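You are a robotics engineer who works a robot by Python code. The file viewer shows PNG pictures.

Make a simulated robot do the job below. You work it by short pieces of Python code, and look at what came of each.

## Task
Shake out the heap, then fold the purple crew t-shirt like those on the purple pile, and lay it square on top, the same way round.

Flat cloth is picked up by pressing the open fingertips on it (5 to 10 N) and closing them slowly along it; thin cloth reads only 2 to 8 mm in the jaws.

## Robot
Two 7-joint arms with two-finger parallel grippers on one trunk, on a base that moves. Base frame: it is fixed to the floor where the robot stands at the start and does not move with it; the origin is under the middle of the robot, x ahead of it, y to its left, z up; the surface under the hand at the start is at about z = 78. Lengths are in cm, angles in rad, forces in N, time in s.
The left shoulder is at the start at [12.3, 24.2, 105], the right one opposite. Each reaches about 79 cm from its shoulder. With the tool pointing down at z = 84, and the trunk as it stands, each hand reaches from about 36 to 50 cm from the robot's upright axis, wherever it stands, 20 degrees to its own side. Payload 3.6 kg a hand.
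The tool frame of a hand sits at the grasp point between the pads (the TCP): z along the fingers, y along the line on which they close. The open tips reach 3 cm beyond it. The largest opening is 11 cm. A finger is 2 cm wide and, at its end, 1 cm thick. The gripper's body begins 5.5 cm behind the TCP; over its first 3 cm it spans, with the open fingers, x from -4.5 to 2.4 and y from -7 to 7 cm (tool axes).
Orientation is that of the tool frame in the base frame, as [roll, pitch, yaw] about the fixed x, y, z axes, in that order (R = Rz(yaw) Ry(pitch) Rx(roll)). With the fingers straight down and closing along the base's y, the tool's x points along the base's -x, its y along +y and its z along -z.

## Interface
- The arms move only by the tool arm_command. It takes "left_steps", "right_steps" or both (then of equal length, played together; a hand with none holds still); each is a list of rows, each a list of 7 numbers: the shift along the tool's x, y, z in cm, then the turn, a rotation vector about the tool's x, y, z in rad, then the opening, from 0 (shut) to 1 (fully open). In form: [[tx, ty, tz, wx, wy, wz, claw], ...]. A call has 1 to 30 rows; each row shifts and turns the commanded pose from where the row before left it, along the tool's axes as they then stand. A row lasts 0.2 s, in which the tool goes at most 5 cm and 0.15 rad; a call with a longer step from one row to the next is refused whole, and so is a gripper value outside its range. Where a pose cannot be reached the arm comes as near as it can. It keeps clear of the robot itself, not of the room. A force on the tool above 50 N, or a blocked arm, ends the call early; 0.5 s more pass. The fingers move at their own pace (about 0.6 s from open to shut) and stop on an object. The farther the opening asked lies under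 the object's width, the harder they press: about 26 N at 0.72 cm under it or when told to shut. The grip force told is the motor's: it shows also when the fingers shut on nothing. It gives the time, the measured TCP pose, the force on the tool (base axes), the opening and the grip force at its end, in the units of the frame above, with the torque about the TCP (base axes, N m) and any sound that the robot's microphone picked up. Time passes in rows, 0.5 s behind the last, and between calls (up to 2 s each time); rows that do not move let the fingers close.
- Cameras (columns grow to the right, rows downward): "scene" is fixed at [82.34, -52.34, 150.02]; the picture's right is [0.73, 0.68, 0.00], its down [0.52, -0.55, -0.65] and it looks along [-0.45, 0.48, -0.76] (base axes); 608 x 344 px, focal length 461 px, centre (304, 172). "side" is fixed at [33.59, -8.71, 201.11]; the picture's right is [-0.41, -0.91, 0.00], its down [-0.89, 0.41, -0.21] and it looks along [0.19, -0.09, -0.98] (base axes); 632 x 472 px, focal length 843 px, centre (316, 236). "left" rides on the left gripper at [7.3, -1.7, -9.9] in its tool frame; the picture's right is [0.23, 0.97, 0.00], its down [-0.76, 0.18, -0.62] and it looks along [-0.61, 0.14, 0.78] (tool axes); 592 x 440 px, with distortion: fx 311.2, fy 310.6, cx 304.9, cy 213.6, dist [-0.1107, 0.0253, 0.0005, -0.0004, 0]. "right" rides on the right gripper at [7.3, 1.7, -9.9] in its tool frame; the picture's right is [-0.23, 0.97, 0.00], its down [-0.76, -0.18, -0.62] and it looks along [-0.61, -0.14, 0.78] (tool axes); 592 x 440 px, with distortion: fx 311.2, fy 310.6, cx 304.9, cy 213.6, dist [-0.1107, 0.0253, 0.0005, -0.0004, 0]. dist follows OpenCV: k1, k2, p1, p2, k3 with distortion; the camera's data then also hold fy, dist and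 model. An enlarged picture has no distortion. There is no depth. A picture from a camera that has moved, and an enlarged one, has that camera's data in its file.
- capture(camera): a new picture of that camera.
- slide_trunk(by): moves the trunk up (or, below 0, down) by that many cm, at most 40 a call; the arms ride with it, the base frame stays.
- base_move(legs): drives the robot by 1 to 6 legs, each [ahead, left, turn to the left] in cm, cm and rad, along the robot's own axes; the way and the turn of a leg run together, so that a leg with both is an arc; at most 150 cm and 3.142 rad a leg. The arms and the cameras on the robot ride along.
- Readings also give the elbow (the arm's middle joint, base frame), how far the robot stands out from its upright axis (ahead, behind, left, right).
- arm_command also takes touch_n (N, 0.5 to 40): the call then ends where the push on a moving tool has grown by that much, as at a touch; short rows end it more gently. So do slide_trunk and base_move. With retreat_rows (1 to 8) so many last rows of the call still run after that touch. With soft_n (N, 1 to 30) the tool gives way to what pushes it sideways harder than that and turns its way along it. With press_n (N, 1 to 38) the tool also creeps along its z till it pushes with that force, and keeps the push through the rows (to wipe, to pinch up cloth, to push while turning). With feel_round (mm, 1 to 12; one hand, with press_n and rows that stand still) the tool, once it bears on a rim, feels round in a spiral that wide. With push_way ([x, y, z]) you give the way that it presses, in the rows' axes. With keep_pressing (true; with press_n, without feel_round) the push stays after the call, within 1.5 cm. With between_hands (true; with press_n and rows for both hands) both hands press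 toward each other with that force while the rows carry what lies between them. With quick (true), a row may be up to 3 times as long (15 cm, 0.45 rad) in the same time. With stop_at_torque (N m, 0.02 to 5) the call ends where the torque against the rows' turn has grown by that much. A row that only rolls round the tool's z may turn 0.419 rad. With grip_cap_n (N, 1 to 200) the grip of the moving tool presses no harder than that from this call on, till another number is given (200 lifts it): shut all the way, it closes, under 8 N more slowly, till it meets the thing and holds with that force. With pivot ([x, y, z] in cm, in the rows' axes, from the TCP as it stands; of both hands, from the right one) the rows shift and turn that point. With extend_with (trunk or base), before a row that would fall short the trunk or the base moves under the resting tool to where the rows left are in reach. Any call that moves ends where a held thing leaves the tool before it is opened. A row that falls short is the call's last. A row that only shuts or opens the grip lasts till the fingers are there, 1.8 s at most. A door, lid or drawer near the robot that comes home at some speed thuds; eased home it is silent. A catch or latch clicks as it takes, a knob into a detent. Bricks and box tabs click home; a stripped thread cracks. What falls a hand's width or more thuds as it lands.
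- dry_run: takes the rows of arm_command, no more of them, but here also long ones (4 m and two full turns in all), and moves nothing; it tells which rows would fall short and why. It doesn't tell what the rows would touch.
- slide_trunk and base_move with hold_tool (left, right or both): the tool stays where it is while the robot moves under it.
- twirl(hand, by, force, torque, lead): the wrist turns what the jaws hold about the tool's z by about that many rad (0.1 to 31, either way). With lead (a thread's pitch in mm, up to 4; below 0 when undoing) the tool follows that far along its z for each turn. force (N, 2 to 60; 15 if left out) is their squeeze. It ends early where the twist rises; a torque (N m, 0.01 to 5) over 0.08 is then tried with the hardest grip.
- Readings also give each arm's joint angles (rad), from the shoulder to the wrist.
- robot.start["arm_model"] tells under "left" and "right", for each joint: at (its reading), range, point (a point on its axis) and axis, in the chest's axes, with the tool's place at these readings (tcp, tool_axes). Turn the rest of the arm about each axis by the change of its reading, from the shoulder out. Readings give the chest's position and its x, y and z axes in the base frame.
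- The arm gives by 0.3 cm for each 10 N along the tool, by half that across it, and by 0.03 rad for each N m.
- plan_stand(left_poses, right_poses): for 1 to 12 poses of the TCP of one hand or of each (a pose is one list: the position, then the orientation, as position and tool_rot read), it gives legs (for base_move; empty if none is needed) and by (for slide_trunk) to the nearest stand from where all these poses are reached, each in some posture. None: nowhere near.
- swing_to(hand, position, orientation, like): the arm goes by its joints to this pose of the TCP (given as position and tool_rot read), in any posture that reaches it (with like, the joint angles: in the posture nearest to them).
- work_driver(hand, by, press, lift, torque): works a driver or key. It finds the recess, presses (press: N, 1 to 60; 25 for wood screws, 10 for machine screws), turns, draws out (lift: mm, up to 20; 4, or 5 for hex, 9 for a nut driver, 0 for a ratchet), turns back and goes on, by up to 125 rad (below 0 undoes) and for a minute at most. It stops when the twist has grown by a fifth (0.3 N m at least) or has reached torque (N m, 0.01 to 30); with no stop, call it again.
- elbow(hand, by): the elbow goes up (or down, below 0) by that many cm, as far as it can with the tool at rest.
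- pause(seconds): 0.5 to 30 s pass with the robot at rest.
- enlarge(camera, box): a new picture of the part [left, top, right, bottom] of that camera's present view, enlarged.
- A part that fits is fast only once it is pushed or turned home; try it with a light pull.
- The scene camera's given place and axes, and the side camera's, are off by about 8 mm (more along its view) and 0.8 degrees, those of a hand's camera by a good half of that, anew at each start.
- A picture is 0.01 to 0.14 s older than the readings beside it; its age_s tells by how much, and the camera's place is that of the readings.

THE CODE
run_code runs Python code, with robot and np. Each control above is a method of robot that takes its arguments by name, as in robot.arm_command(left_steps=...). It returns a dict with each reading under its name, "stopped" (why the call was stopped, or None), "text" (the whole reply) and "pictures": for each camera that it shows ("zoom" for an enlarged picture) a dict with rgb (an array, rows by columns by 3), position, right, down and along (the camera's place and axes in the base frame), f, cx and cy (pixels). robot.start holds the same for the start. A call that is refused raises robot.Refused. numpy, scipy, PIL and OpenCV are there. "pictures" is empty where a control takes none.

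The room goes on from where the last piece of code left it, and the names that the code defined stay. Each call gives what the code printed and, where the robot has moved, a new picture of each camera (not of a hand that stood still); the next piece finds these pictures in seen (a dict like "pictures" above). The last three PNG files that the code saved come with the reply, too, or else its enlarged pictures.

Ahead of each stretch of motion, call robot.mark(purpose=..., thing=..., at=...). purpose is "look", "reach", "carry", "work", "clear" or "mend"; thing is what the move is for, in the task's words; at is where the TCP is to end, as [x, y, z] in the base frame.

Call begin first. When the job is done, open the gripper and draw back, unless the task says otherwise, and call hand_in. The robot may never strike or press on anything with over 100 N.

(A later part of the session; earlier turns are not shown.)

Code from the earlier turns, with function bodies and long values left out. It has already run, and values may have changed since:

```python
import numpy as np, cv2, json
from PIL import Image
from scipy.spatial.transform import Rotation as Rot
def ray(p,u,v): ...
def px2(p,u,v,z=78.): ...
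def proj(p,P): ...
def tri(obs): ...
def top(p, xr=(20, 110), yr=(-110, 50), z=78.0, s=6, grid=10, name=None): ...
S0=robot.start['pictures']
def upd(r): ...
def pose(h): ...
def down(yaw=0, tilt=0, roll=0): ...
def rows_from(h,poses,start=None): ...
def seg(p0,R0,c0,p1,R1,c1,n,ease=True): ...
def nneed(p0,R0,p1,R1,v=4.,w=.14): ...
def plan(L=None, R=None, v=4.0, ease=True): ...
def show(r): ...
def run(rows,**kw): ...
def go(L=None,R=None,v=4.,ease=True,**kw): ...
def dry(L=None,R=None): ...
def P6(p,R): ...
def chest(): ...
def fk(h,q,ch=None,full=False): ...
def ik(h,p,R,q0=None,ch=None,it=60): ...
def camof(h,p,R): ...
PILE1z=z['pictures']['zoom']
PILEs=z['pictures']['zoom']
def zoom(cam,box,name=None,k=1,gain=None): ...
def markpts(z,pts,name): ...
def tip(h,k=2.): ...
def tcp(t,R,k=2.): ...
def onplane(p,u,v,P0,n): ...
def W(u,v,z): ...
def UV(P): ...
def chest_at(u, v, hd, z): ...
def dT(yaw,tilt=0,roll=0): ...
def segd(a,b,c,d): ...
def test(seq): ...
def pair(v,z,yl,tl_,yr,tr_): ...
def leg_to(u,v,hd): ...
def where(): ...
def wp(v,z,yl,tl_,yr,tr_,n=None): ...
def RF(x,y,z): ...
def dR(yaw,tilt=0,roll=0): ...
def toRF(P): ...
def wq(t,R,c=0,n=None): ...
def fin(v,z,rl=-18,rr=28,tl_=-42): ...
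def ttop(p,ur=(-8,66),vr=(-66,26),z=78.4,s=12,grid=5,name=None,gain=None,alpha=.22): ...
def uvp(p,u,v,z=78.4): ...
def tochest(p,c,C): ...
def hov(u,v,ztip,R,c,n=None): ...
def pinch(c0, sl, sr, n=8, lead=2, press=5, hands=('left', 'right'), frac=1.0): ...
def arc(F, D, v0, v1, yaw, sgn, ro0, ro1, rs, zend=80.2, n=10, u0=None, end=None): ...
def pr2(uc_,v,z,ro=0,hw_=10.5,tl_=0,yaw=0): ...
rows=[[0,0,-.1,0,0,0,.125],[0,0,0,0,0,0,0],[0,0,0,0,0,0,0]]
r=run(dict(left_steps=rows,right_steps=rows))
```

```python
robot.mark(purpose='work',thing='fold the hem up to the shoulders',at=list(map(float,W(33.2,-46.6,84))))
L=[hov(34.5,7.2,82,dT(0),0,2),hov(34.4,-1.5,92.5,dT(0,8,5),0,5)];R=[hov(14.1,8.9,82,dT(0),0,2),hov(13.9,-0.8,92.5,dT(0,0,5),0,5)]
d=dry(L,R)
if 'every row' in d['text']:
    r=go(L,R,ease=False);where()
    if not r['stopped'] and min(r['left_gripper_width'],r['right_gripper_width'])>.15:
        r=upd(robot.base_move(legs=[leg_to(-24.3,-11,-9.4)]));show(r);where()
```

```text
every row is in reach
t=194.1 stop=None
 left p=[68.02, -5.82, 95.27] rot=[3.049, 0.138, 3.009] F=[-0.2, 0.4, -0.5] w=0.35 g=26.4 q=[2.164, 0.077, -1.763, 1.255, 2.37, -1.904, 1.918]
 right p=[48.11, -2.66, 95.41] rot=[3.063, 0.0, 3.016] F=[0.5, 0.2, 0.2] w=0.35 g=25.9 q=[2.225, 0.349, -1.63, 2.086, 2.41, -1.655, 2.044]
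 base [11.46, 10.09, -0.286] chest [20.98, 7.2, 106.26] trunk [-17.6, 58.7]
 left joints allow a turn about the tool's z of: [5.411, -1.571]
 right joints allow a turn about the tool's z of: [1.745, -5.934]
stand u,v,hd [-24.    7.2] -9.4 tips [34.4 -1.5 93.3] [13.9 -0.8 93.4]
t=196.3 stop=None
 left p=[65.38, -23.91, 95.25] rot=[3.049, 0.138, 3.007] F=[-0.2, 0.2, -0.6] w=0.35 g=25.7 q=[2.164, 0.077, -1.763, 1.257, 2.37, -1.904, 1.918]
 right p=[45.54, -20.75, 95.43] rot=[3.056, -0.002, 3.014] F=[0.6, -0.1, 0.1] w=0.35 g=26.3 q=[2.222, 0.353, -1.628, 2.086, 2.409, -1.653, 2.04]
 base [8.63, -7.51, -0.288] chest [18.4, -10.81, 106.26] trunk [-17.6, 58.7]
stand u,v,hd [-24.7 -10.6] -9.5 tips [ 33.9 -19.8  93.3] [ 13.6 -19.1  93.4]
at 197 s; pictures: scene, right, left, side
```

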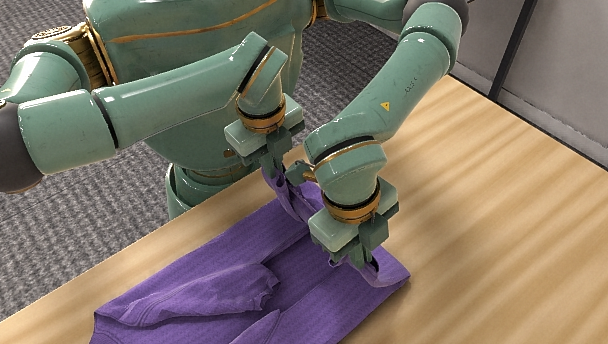

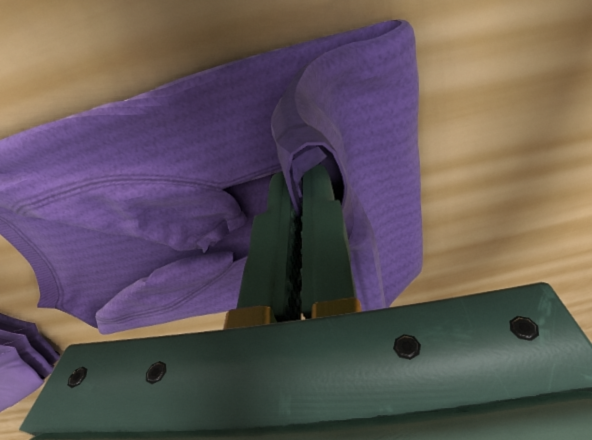

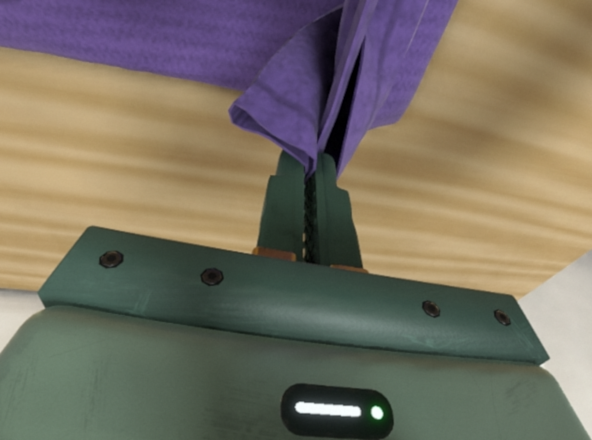

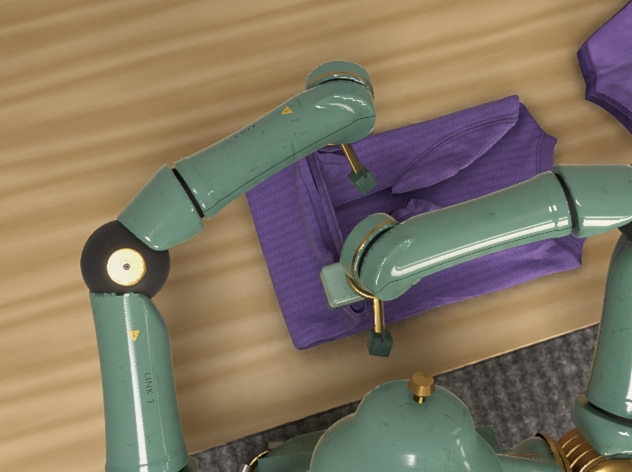

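```python
r=upd(robot.base_move(legs=[leg_to(-24.9,-28.5,-9.5)]));show(r);where()
L=[hov(33.3,-46.0,81.2,dT(0,17,14),0,6)];R=[hov(13.0,-46.8,81.0,dT(0,0,20),0,6)]
d=dry(L,R)
if 'every row' in d['text']:
    r=go(L,R);where()
    ttop(robot.capture(camera='side')['pictures']['side'],name='a.png',ur=(0,48),vr=(-70,-10),z=79.3,s=18)
```

```text
t=198.7 stop=None
 left p=[63.08, -41.2, 95.3] rot=[3.051, 0.138, 3.011] F=[-0.3, 0.4, -0.6] w=0.35 g=26.0 q=[2.164, 0.079, -1.763, 1.257, 2.37, -1.904, 1.918]
 right p=[43.23, -38.08, 95.44] rot=[3.058, -0.001, 3.018] F=[0.7, -0.1, -0.1] w=0.35 g=25.9 q=[2.222, 0.353, -1.628, 2.086, 2.409, -1.653, 2.04]
 base [6.16, -25.52, -0.284] chest [16.07, -28.2, 106.29] trunk [-17.6, 58.7]
stand u,v,hd [-24.9 -28.8] -9.3 tips [ 33.7 -37.2  93.3] [ 13.4 -36.6  93.4]
every row is in reach
t=201.7 stop=None
 left p=[60.93, -50.35, 83.92] rot=[2.887, 0.288, 2.944] F=[-0.4, 0.3, -0.3] w=0.35 g=25.6 q=[1.932, -0.344, -1.906, 0.85, 2.098, -1.834, 1.902]
 right p=[41.47, -49.16, 83.77] rot=[2.793, 0.002, 3.017] F=[0.7, 0.1, 0.4] w=0.35 g=25.6 q=[1.77, 0.908, -1.628, 2.293, 1.969, -1.4, 1.599]
 base [6.16, -25.54, -0.286] chest [16.05, -28.33, 106.26] trunk [-17.6, 58.7]
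 left joints allow a turn about the tool's z of: [4.887, -1.222]
 right joints allow a turn about the tool's z of: [1.745, -5.236]
stand u,v,hd [-24.9 -28.8] -9.4 tips [ 33.  -46.3  82.1] [ 13.  -47.3  81.9]
at 202 s; pictures: scene, right, left, side, a.png
```

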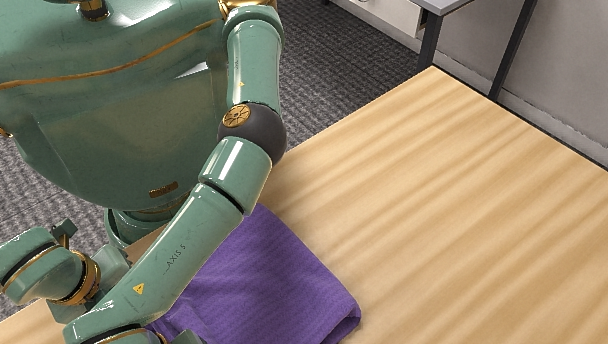

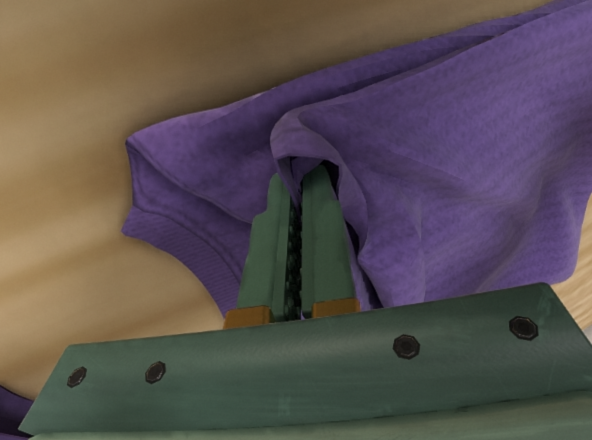

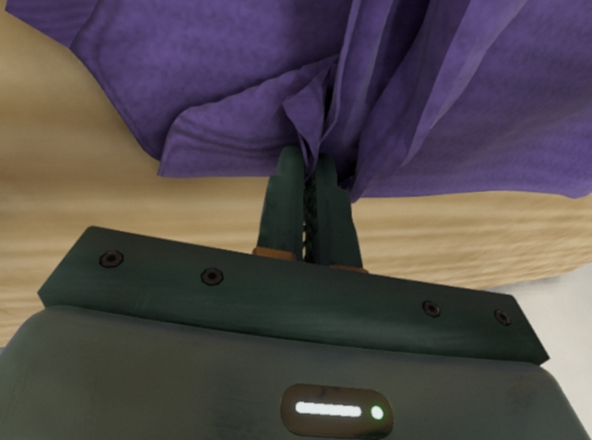

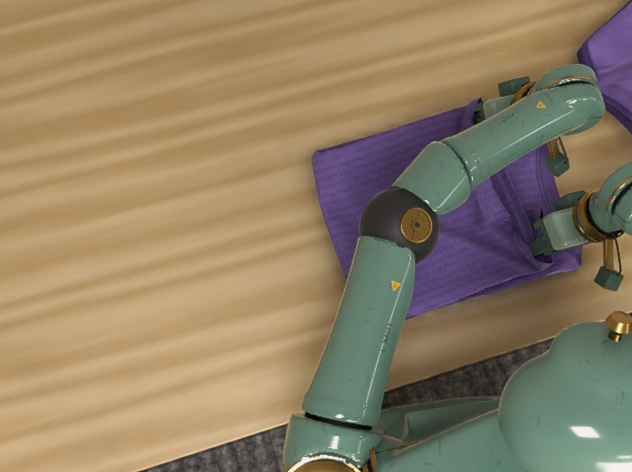

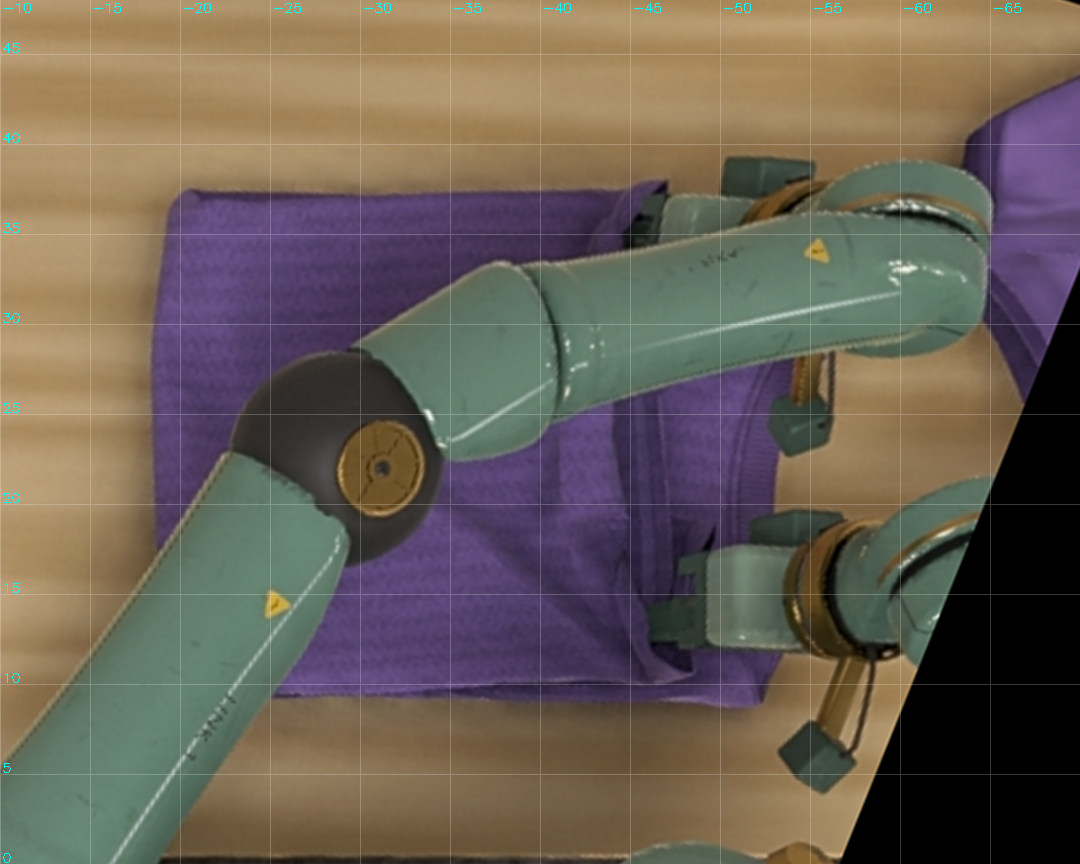

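```python
A=zoom('side',[440,85,600,300],'a.png',2,2.5)
B=zoom('left',[200,0,520,240],'b.png',1.8,2.5)
Cc=zoom('right',[230,60,520,320],'c.png',1.8,2.5)
```

```text
at 202 s; pictures: a.png, b.png, c.png
```

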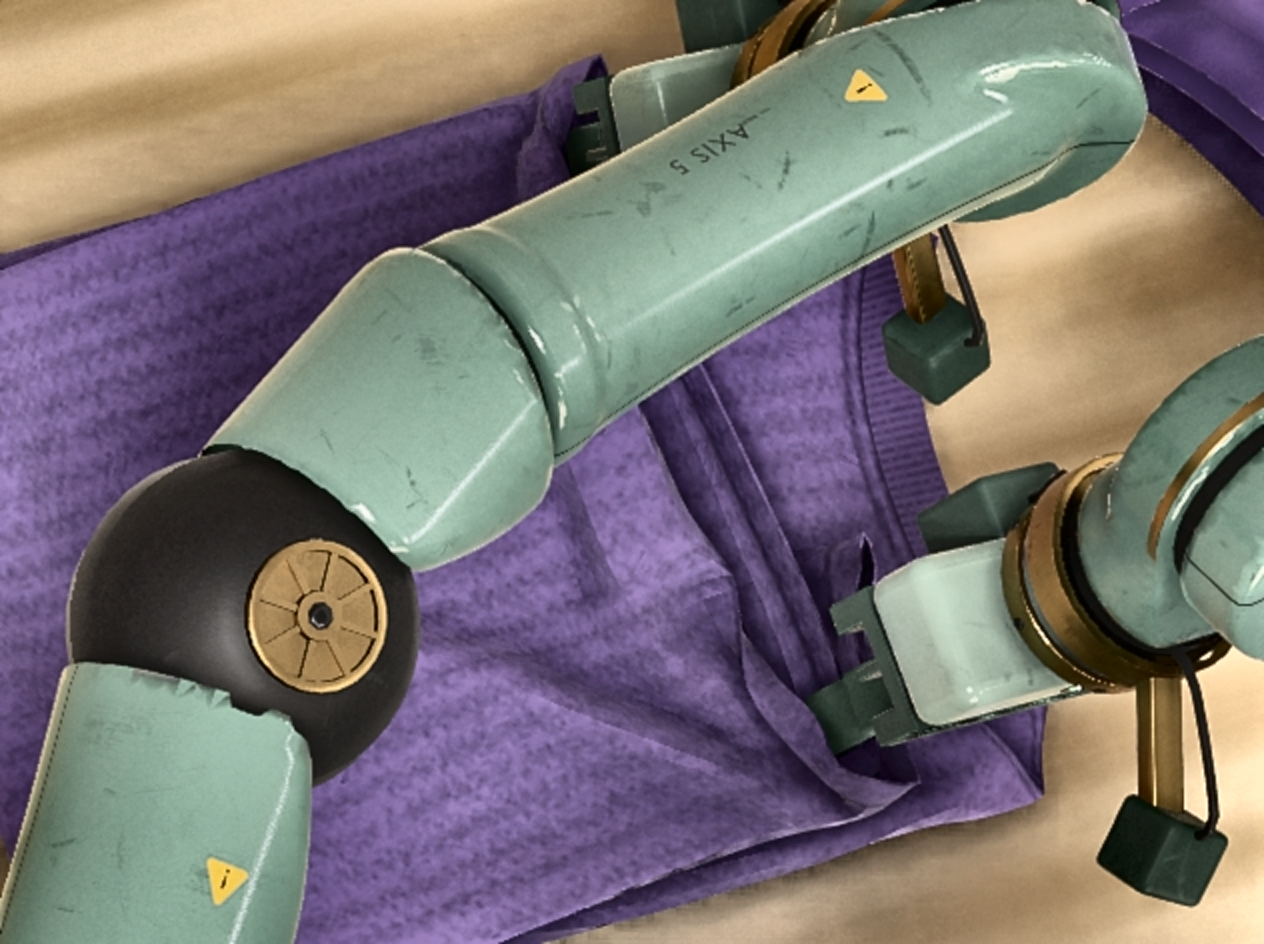

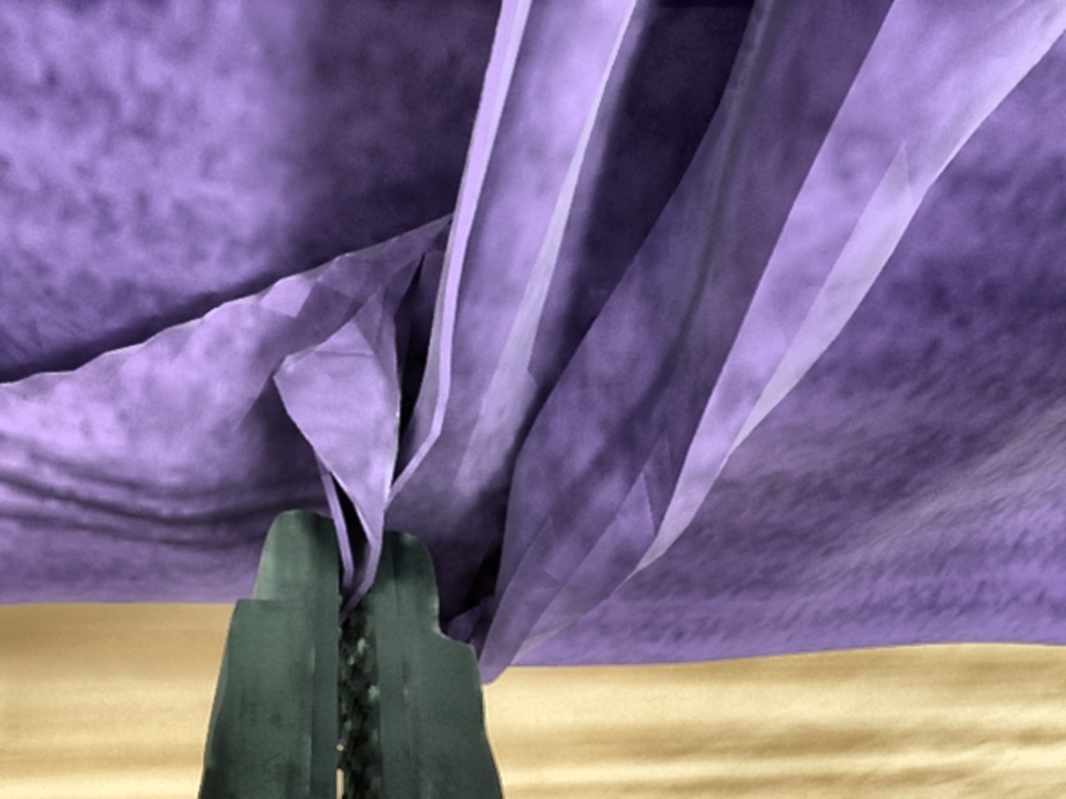

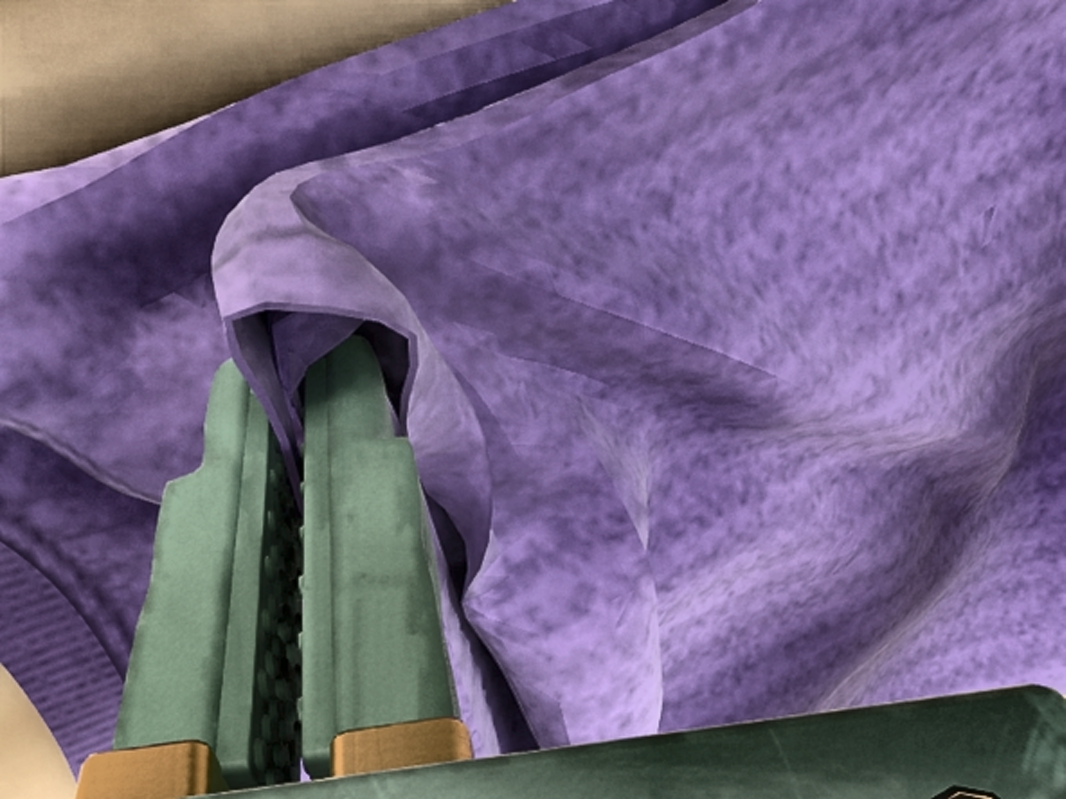

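```python
L=[hov(33.3,-48.0,81.0,dT(0,20,11),0,3),hov(33.3,-48.6,81.0,dT(0,20,10),.16,2),hov(33.3,-52,84,dT(0,20,2),.16,4),hov(33,-53,89,dT(0,16,-4),.3,3)]
R=[hov(12.7,-48.9,80.8,dT(0,0,22),0,3),hov(12.7,-49.5,80.8,dT(0,0,22),.16,2),hov(12.7,-53,84,dT(0,0,15),.16,4),hov(12.7,-54,89,dT(0,0,0),.3,3)]
d=dry(L,R)
if 'every row' in d['text']:
    r=go(L,R);where()
    ttop(robot.capture(camera='side')['pictures']['side'],name='a.png',ur=(0,48),vr=(-70,-10),z=79.3,s=18)
```

```text
every row is in reach
t=205.3 stop=None
 left p=[60.0, -56.26, 91.89] rot=[-3.074, 0.279, 3.037] F=[-0.2, 0.4, -0.4] w=3.29 g=0.1 q=[2.023, -0.344, -1.7, 0.805, 2.075, -1.696, 1.848]
 right p=[40.43, -55.03, 91.98] rot=[-3.142, 0.0, 3.021] F=[0.4, 0.0, 0.0] w=3.29 g=0.0 q=[2.147, 0.887, -1.696, 2.297, 2.361, -1.848, 1.812]
 base [6.16, -25.53, -0.286] chest [16.05, -28.33, 106.26] trunk [-17.6, 58.7]
 left joints allow a turn about the tool's z of: [4.887, -1.222]
 right joints allow a turn about the tool's z of: [1.745, -5.411]
stand u,v,hd [-24.9 -28.8] -9.4 tips [ 32.8 -52.9  90. ] [ 12.6 -53.9  90. ]
at 205 s; pictures: scene, right, left, side, a.png
```

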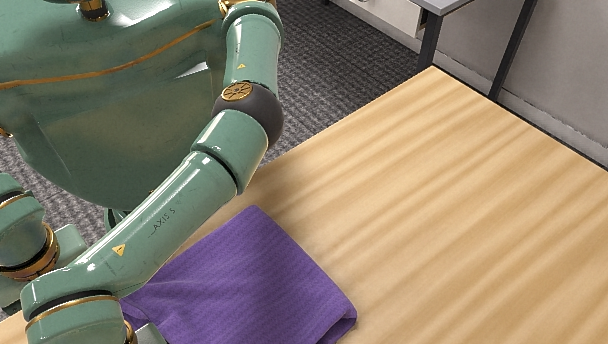

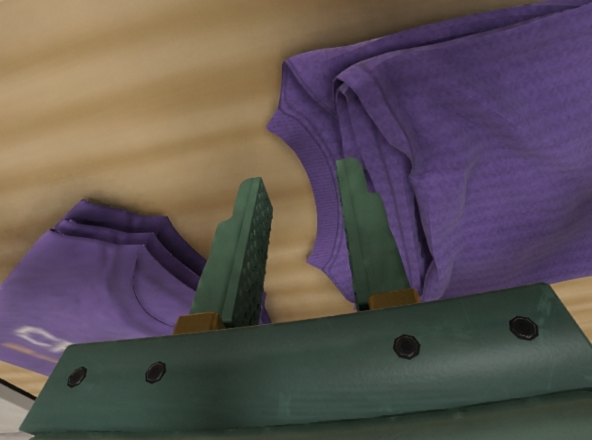

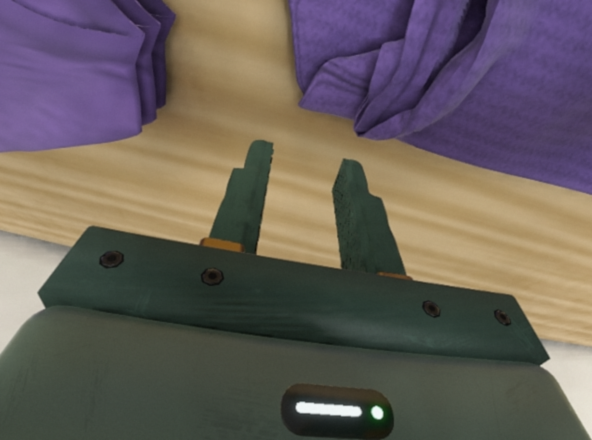

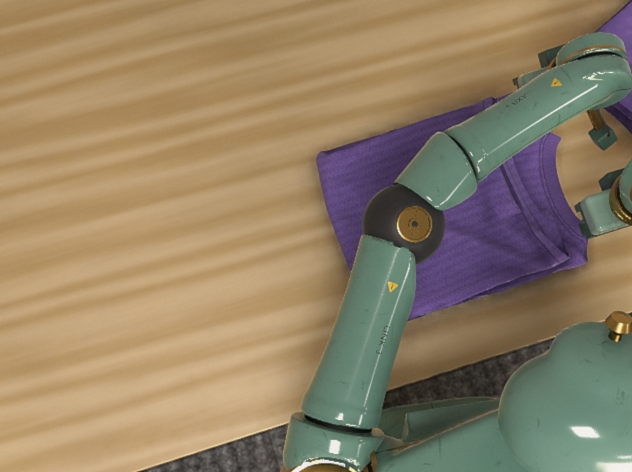

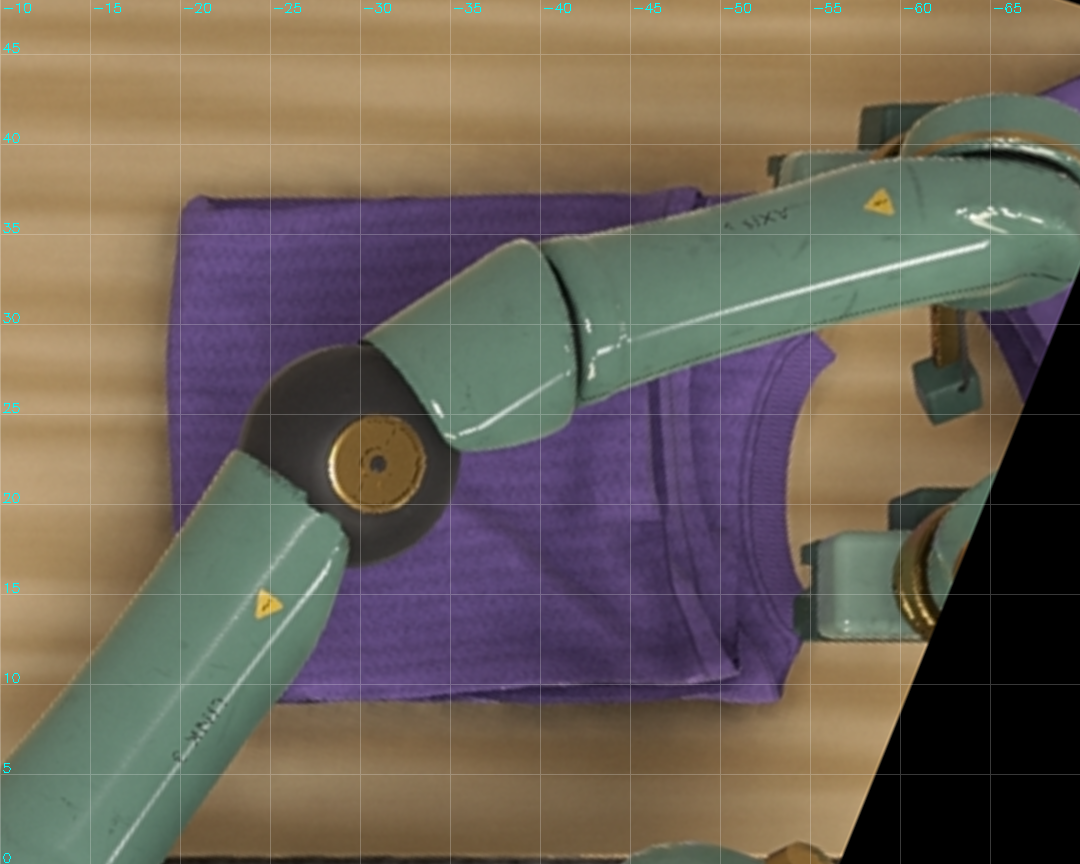

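```python
PK=dict(seen)
A=zoom('left',[270,0,560,200],'a.png',1.8,2.5)
B=zoom('right',[250,20,520,320],'b.png',1.8,2.5)
a=ttop(seen['left'],ur=(24,44),vr=(-58,-38),z=80,s=30,grid=2)
b=ttop(seen['right'],ur=(4,24),vr=(-58,-38),z=80,s=30,grid=2)
Image.fromarray(np.hstack([a,b])).save('c.png')
PR=zoom('right',[0,170,280,380]);PLf=zoom('left',[0,0,200,160])
```

```text
at 205 s; pictures: a.png, b.png, c.png
```

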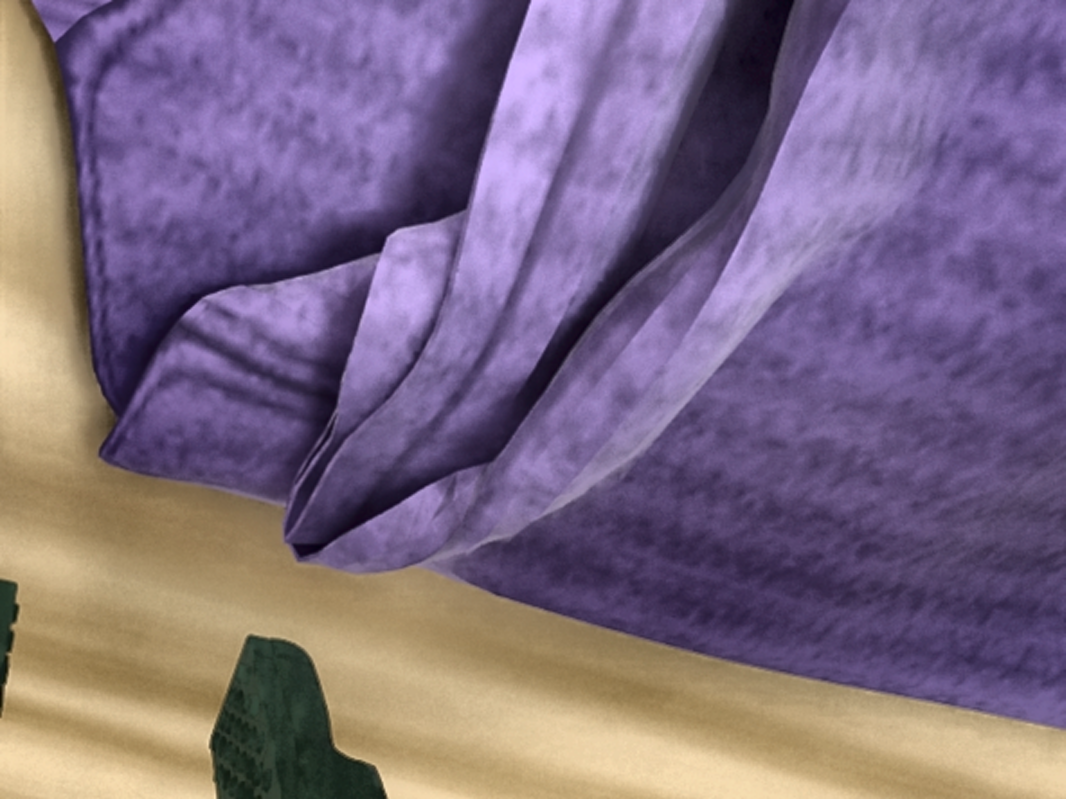

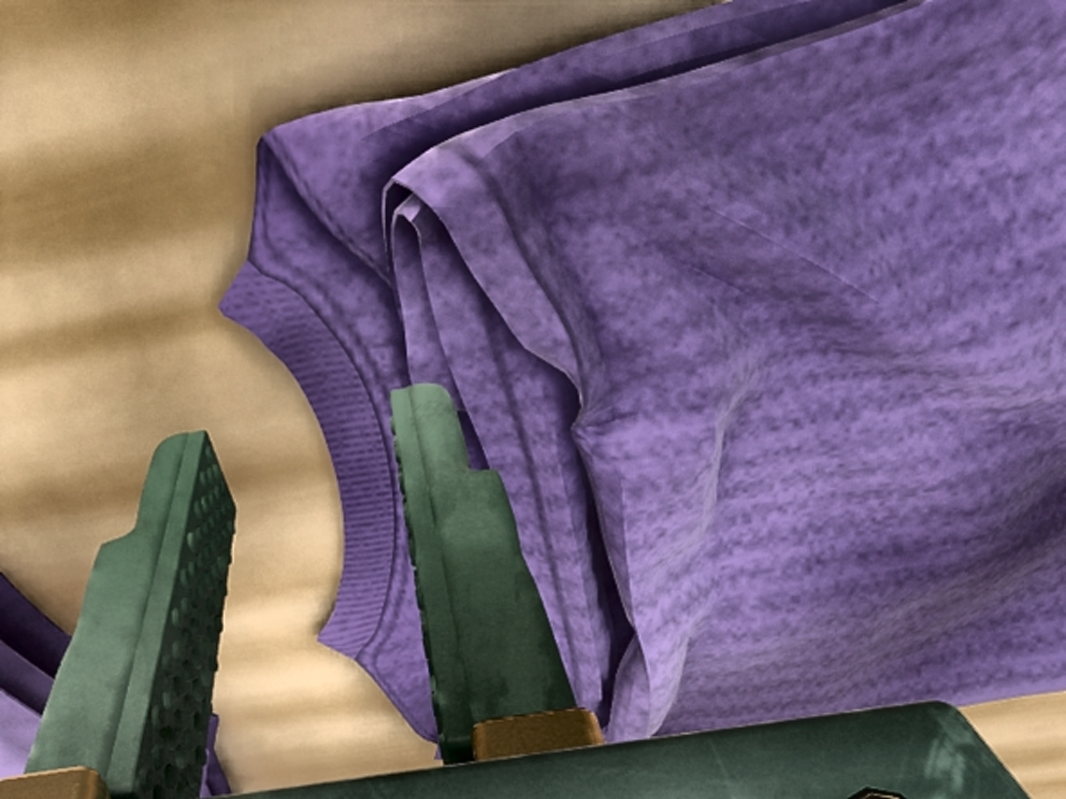

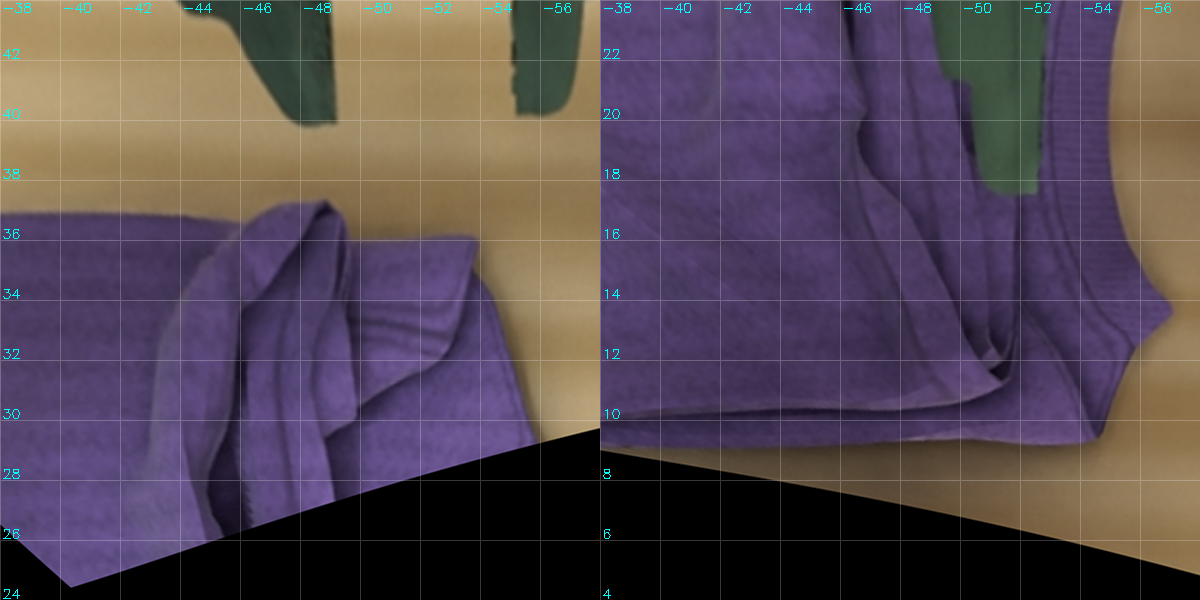

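```python
Image.fromarray(cv2.resize(PR['rgb'],None,fx=2,fy=2,interpolation=cv2.INTER_CUBIC)).save('a.png')
Image.fromarray(cv2.resize(PLf['rgb'],None,fx=2,fy=2,interpolation=cv2.INTER_CUBIC)).save('b.png')
Image.fromarray(cv2.resize(PILEs['rgb'],None,fx=2,fy=2,interpolation=cv2.INTER_CUBIC)).save('c.png')
```

```text
at 205 s; pictures: a.png, b.png, c.png
```

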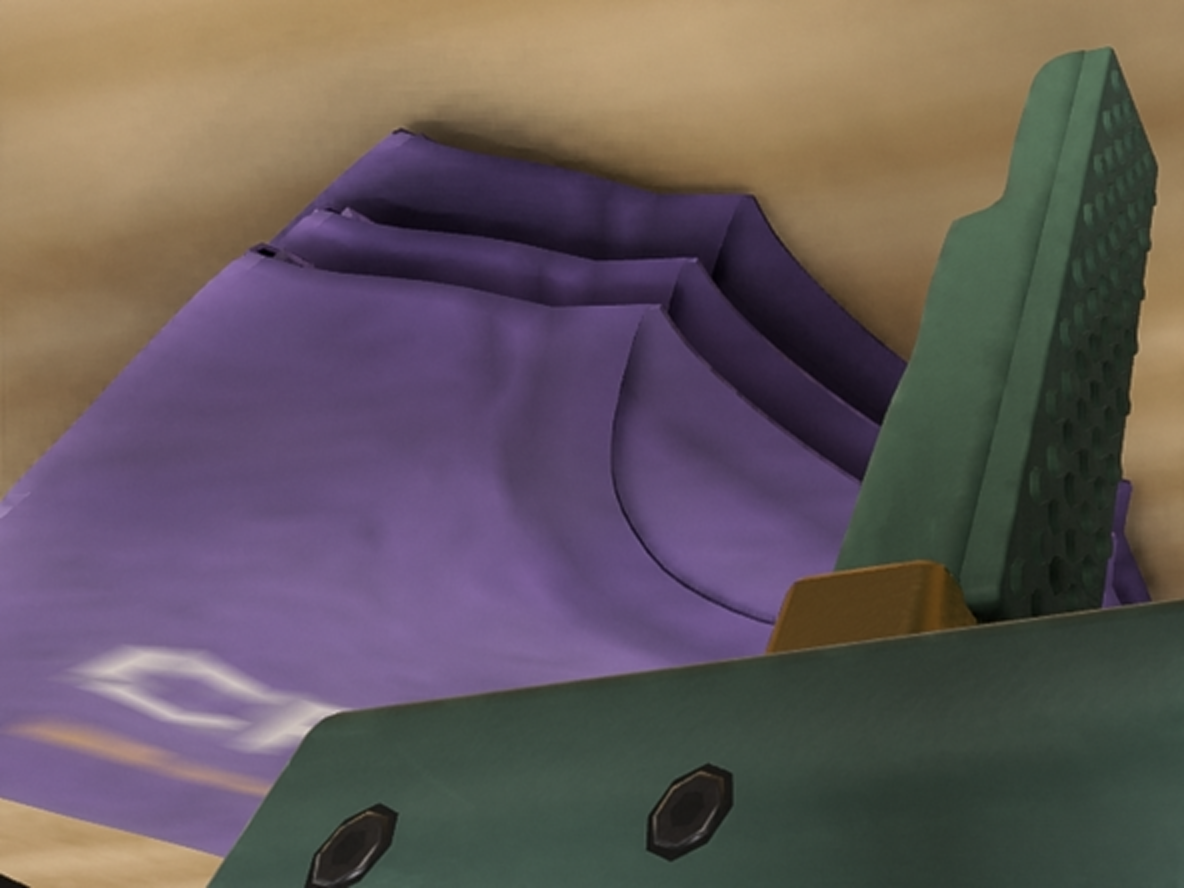

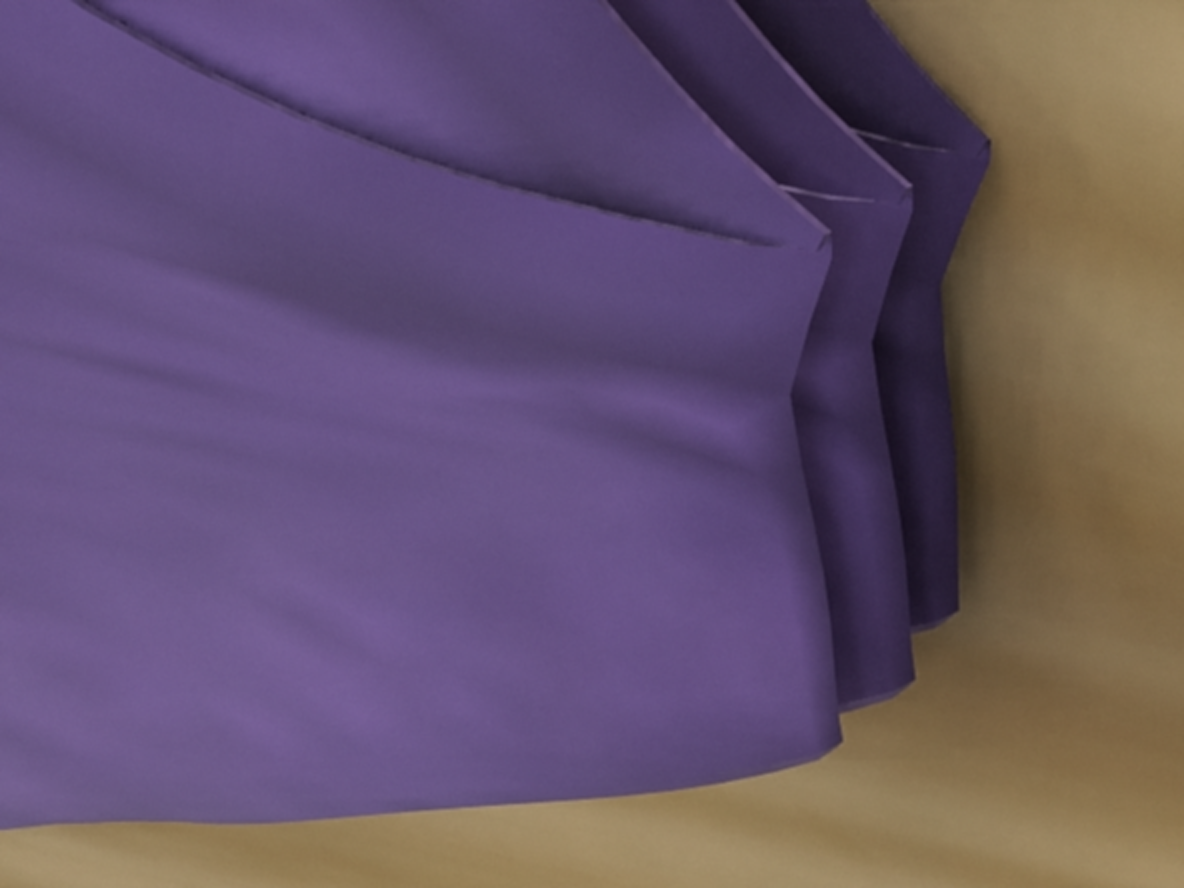

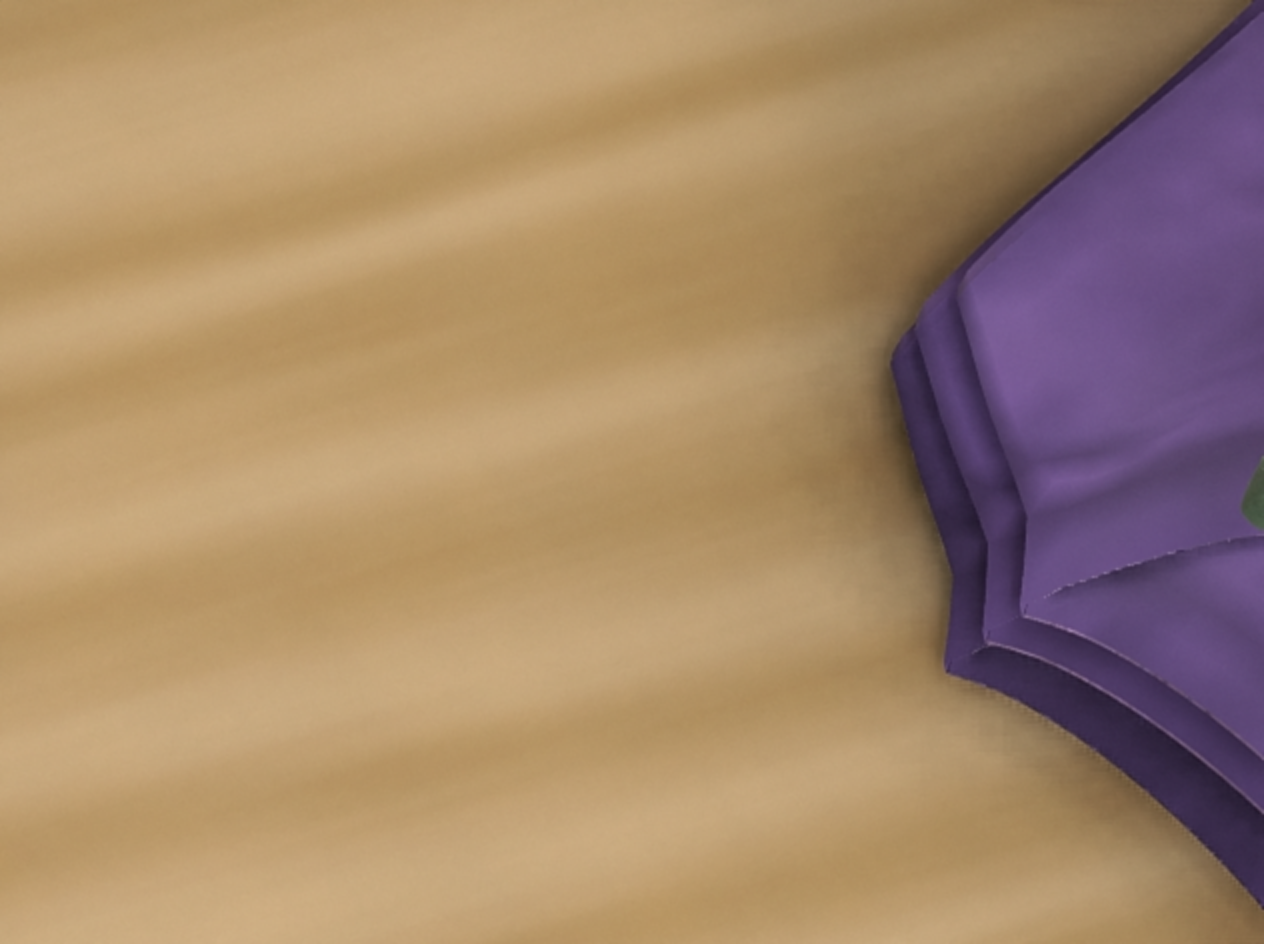

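```python
def T(nm,obs):
    X,e=tri([(p,u/2,v/2) for p,u,v in obs]);print(nm,np.round(UV(X),1),np.round(e,2));return X
P1=PILE1z
a1=T('top near neck',[(PR,660,305),(P1,385,160)])
T('bot near neck',[(PR,752,195),(P1,408,90)])
a2=T('top near sh',[(PR,262,245),(P1,195,268)])
T('bot near sh',[(PR,400,128),(P1,222,188)])
a3=T('top far neck',[(PLf,828,235),(P1,822,203)]);T(' with side',[(PLf,828,235),(PILEs,1022,610)])
T('bot far neck',[(PLf,990,142),(P1,820,147)]);T(' with side',[(PLf,990,142),(PILEs,946,668)])
a4=T('top far sh',[(PLf,842,742),(P1,966,338)]);T(' with side',[(PLf,842,742),(PILEs,958,288)])
T('C',[(PR,75,675),(P1,358,675)])
for zz in(82.5,83.5):
    print(zz,[np.round(UV(px2(P1,u/2,v/2,zz))[:2],1).tolist() for u,v in[(192,268),(968,340),(778,828),(290,810),(385,160),(822,203)]])
    print('  PR',[np.round(UV(px2(PR,u/2,v/2,zz))[:2],1).tolist() for u,v in[(250,252),(0,505),(660,305),(0,797),(220,857)]],'PL',[np.round(UV(px2(PLf,u/2,v/2,zz))[:2],1).tolist() for u,v in[(828,235),(820,758),(0,828)]])
```

```text
top near neck [ 18.9 -69.4  84.3] [0.6 0.6]
bot near neck [ 19.  -68.6  80.8] [0.57 0.57]
top near sh [ 15.1 -75.4  85. ] [0.62 0.62]
bot near sh [ 14.9 -74.3  81.7] [0.56 0.56]
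top far neck [ 33.6 -65.5  79.2] [0.26 0.26]
 with side [ 33.2 -64.2  80.4] [0.4 0.4]
bot far neck [ 34.3 -65.3  74.1] [0.23 0.23]
 with side [ 34.1 -64.5  74.9] [0.34 0.34]
top far sh [ 40.8 -65.9  81.4] [0.29 0.29]
 with side [ 40.5 -65.   81.9] [0.37 0.37]
C [ 26.3 -90.2  86.1] [0.52 0.52]
82.5 [[14.5, -77.6], [40.0, -65.8], [53.5, -95.5], [27.9, -107.3], [18.8, -70.8], [31.9, -64.5]]
  PR [[17.0, -78.5], [23.3, -92.2], [20.6, -70.4], [37.7, -108.0], [44.0, -104.2]] PL [[32.0, -63.5], [40.4, -65.5], [47.5, -81.9]]
83.5 [[14.5, -77.0], [39.4, -65.5], [52.5, -94.4], [27.6, -105.8], [18.7, -70.3], [31.5, -64.2]]
  PR [[16.4, -77.1], [22.4, -90.1], [19.8, -69.5], [36.0, -105.1], [42.0, -101.5]] PL [[31.4, -62.9], [39.3, -64.8], [46.0, -80.3]]
at 205 s; pictures: none, as the robot has not moved
```

```python
from scipy.optimize import least_squares
ims=[]
for h,box in(('left',[170,110,440,230]),('right',[160,120,460,240])):
    im=cv2.resize(S0[h]['rgb'][box[1]:box[3],box[0]:box[2]],None,fx=4,fy=4,interpolation=cv2.INTER_CUBIC)
    p0=np.array(robot.start[h+'_position']);R0=Rot.from_euler('xyz',robot.start[h+'_tool_rot'])
    for x in(1,-1):
        for y in(5.5,-5.5):
            u,v=proj(S0[h],p0+R0.apply([x,y,3]));print(h,x,y,np.round([u,v],1));cv2.circle(im,(int((u-box[0]+.5)*4),int((v-box[1]+.5)*4)),3,(255,0,0),-1)
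    ims.append(np.pad(im,((0,0),(0,1200-im.shape[1]),(0,0))))
Image.fromarray(np.vstack(ims)).save('a.png')
```

```text
left 1 5.5 [418.2 173.1]
left 1 -5.5 [187.7 124.5]
left -1 5.5 [401.6 204.8]
left -1 -5.5 [187.2 163.2]
right 1 5.5 [419.8 125.8]
right 1 -5.5 [189.6 174.1]
right -1 5.5 [420.4 164.4]
right -1 -5.5 [206.3 205.8]
at 205 s; pictures: a.png
```

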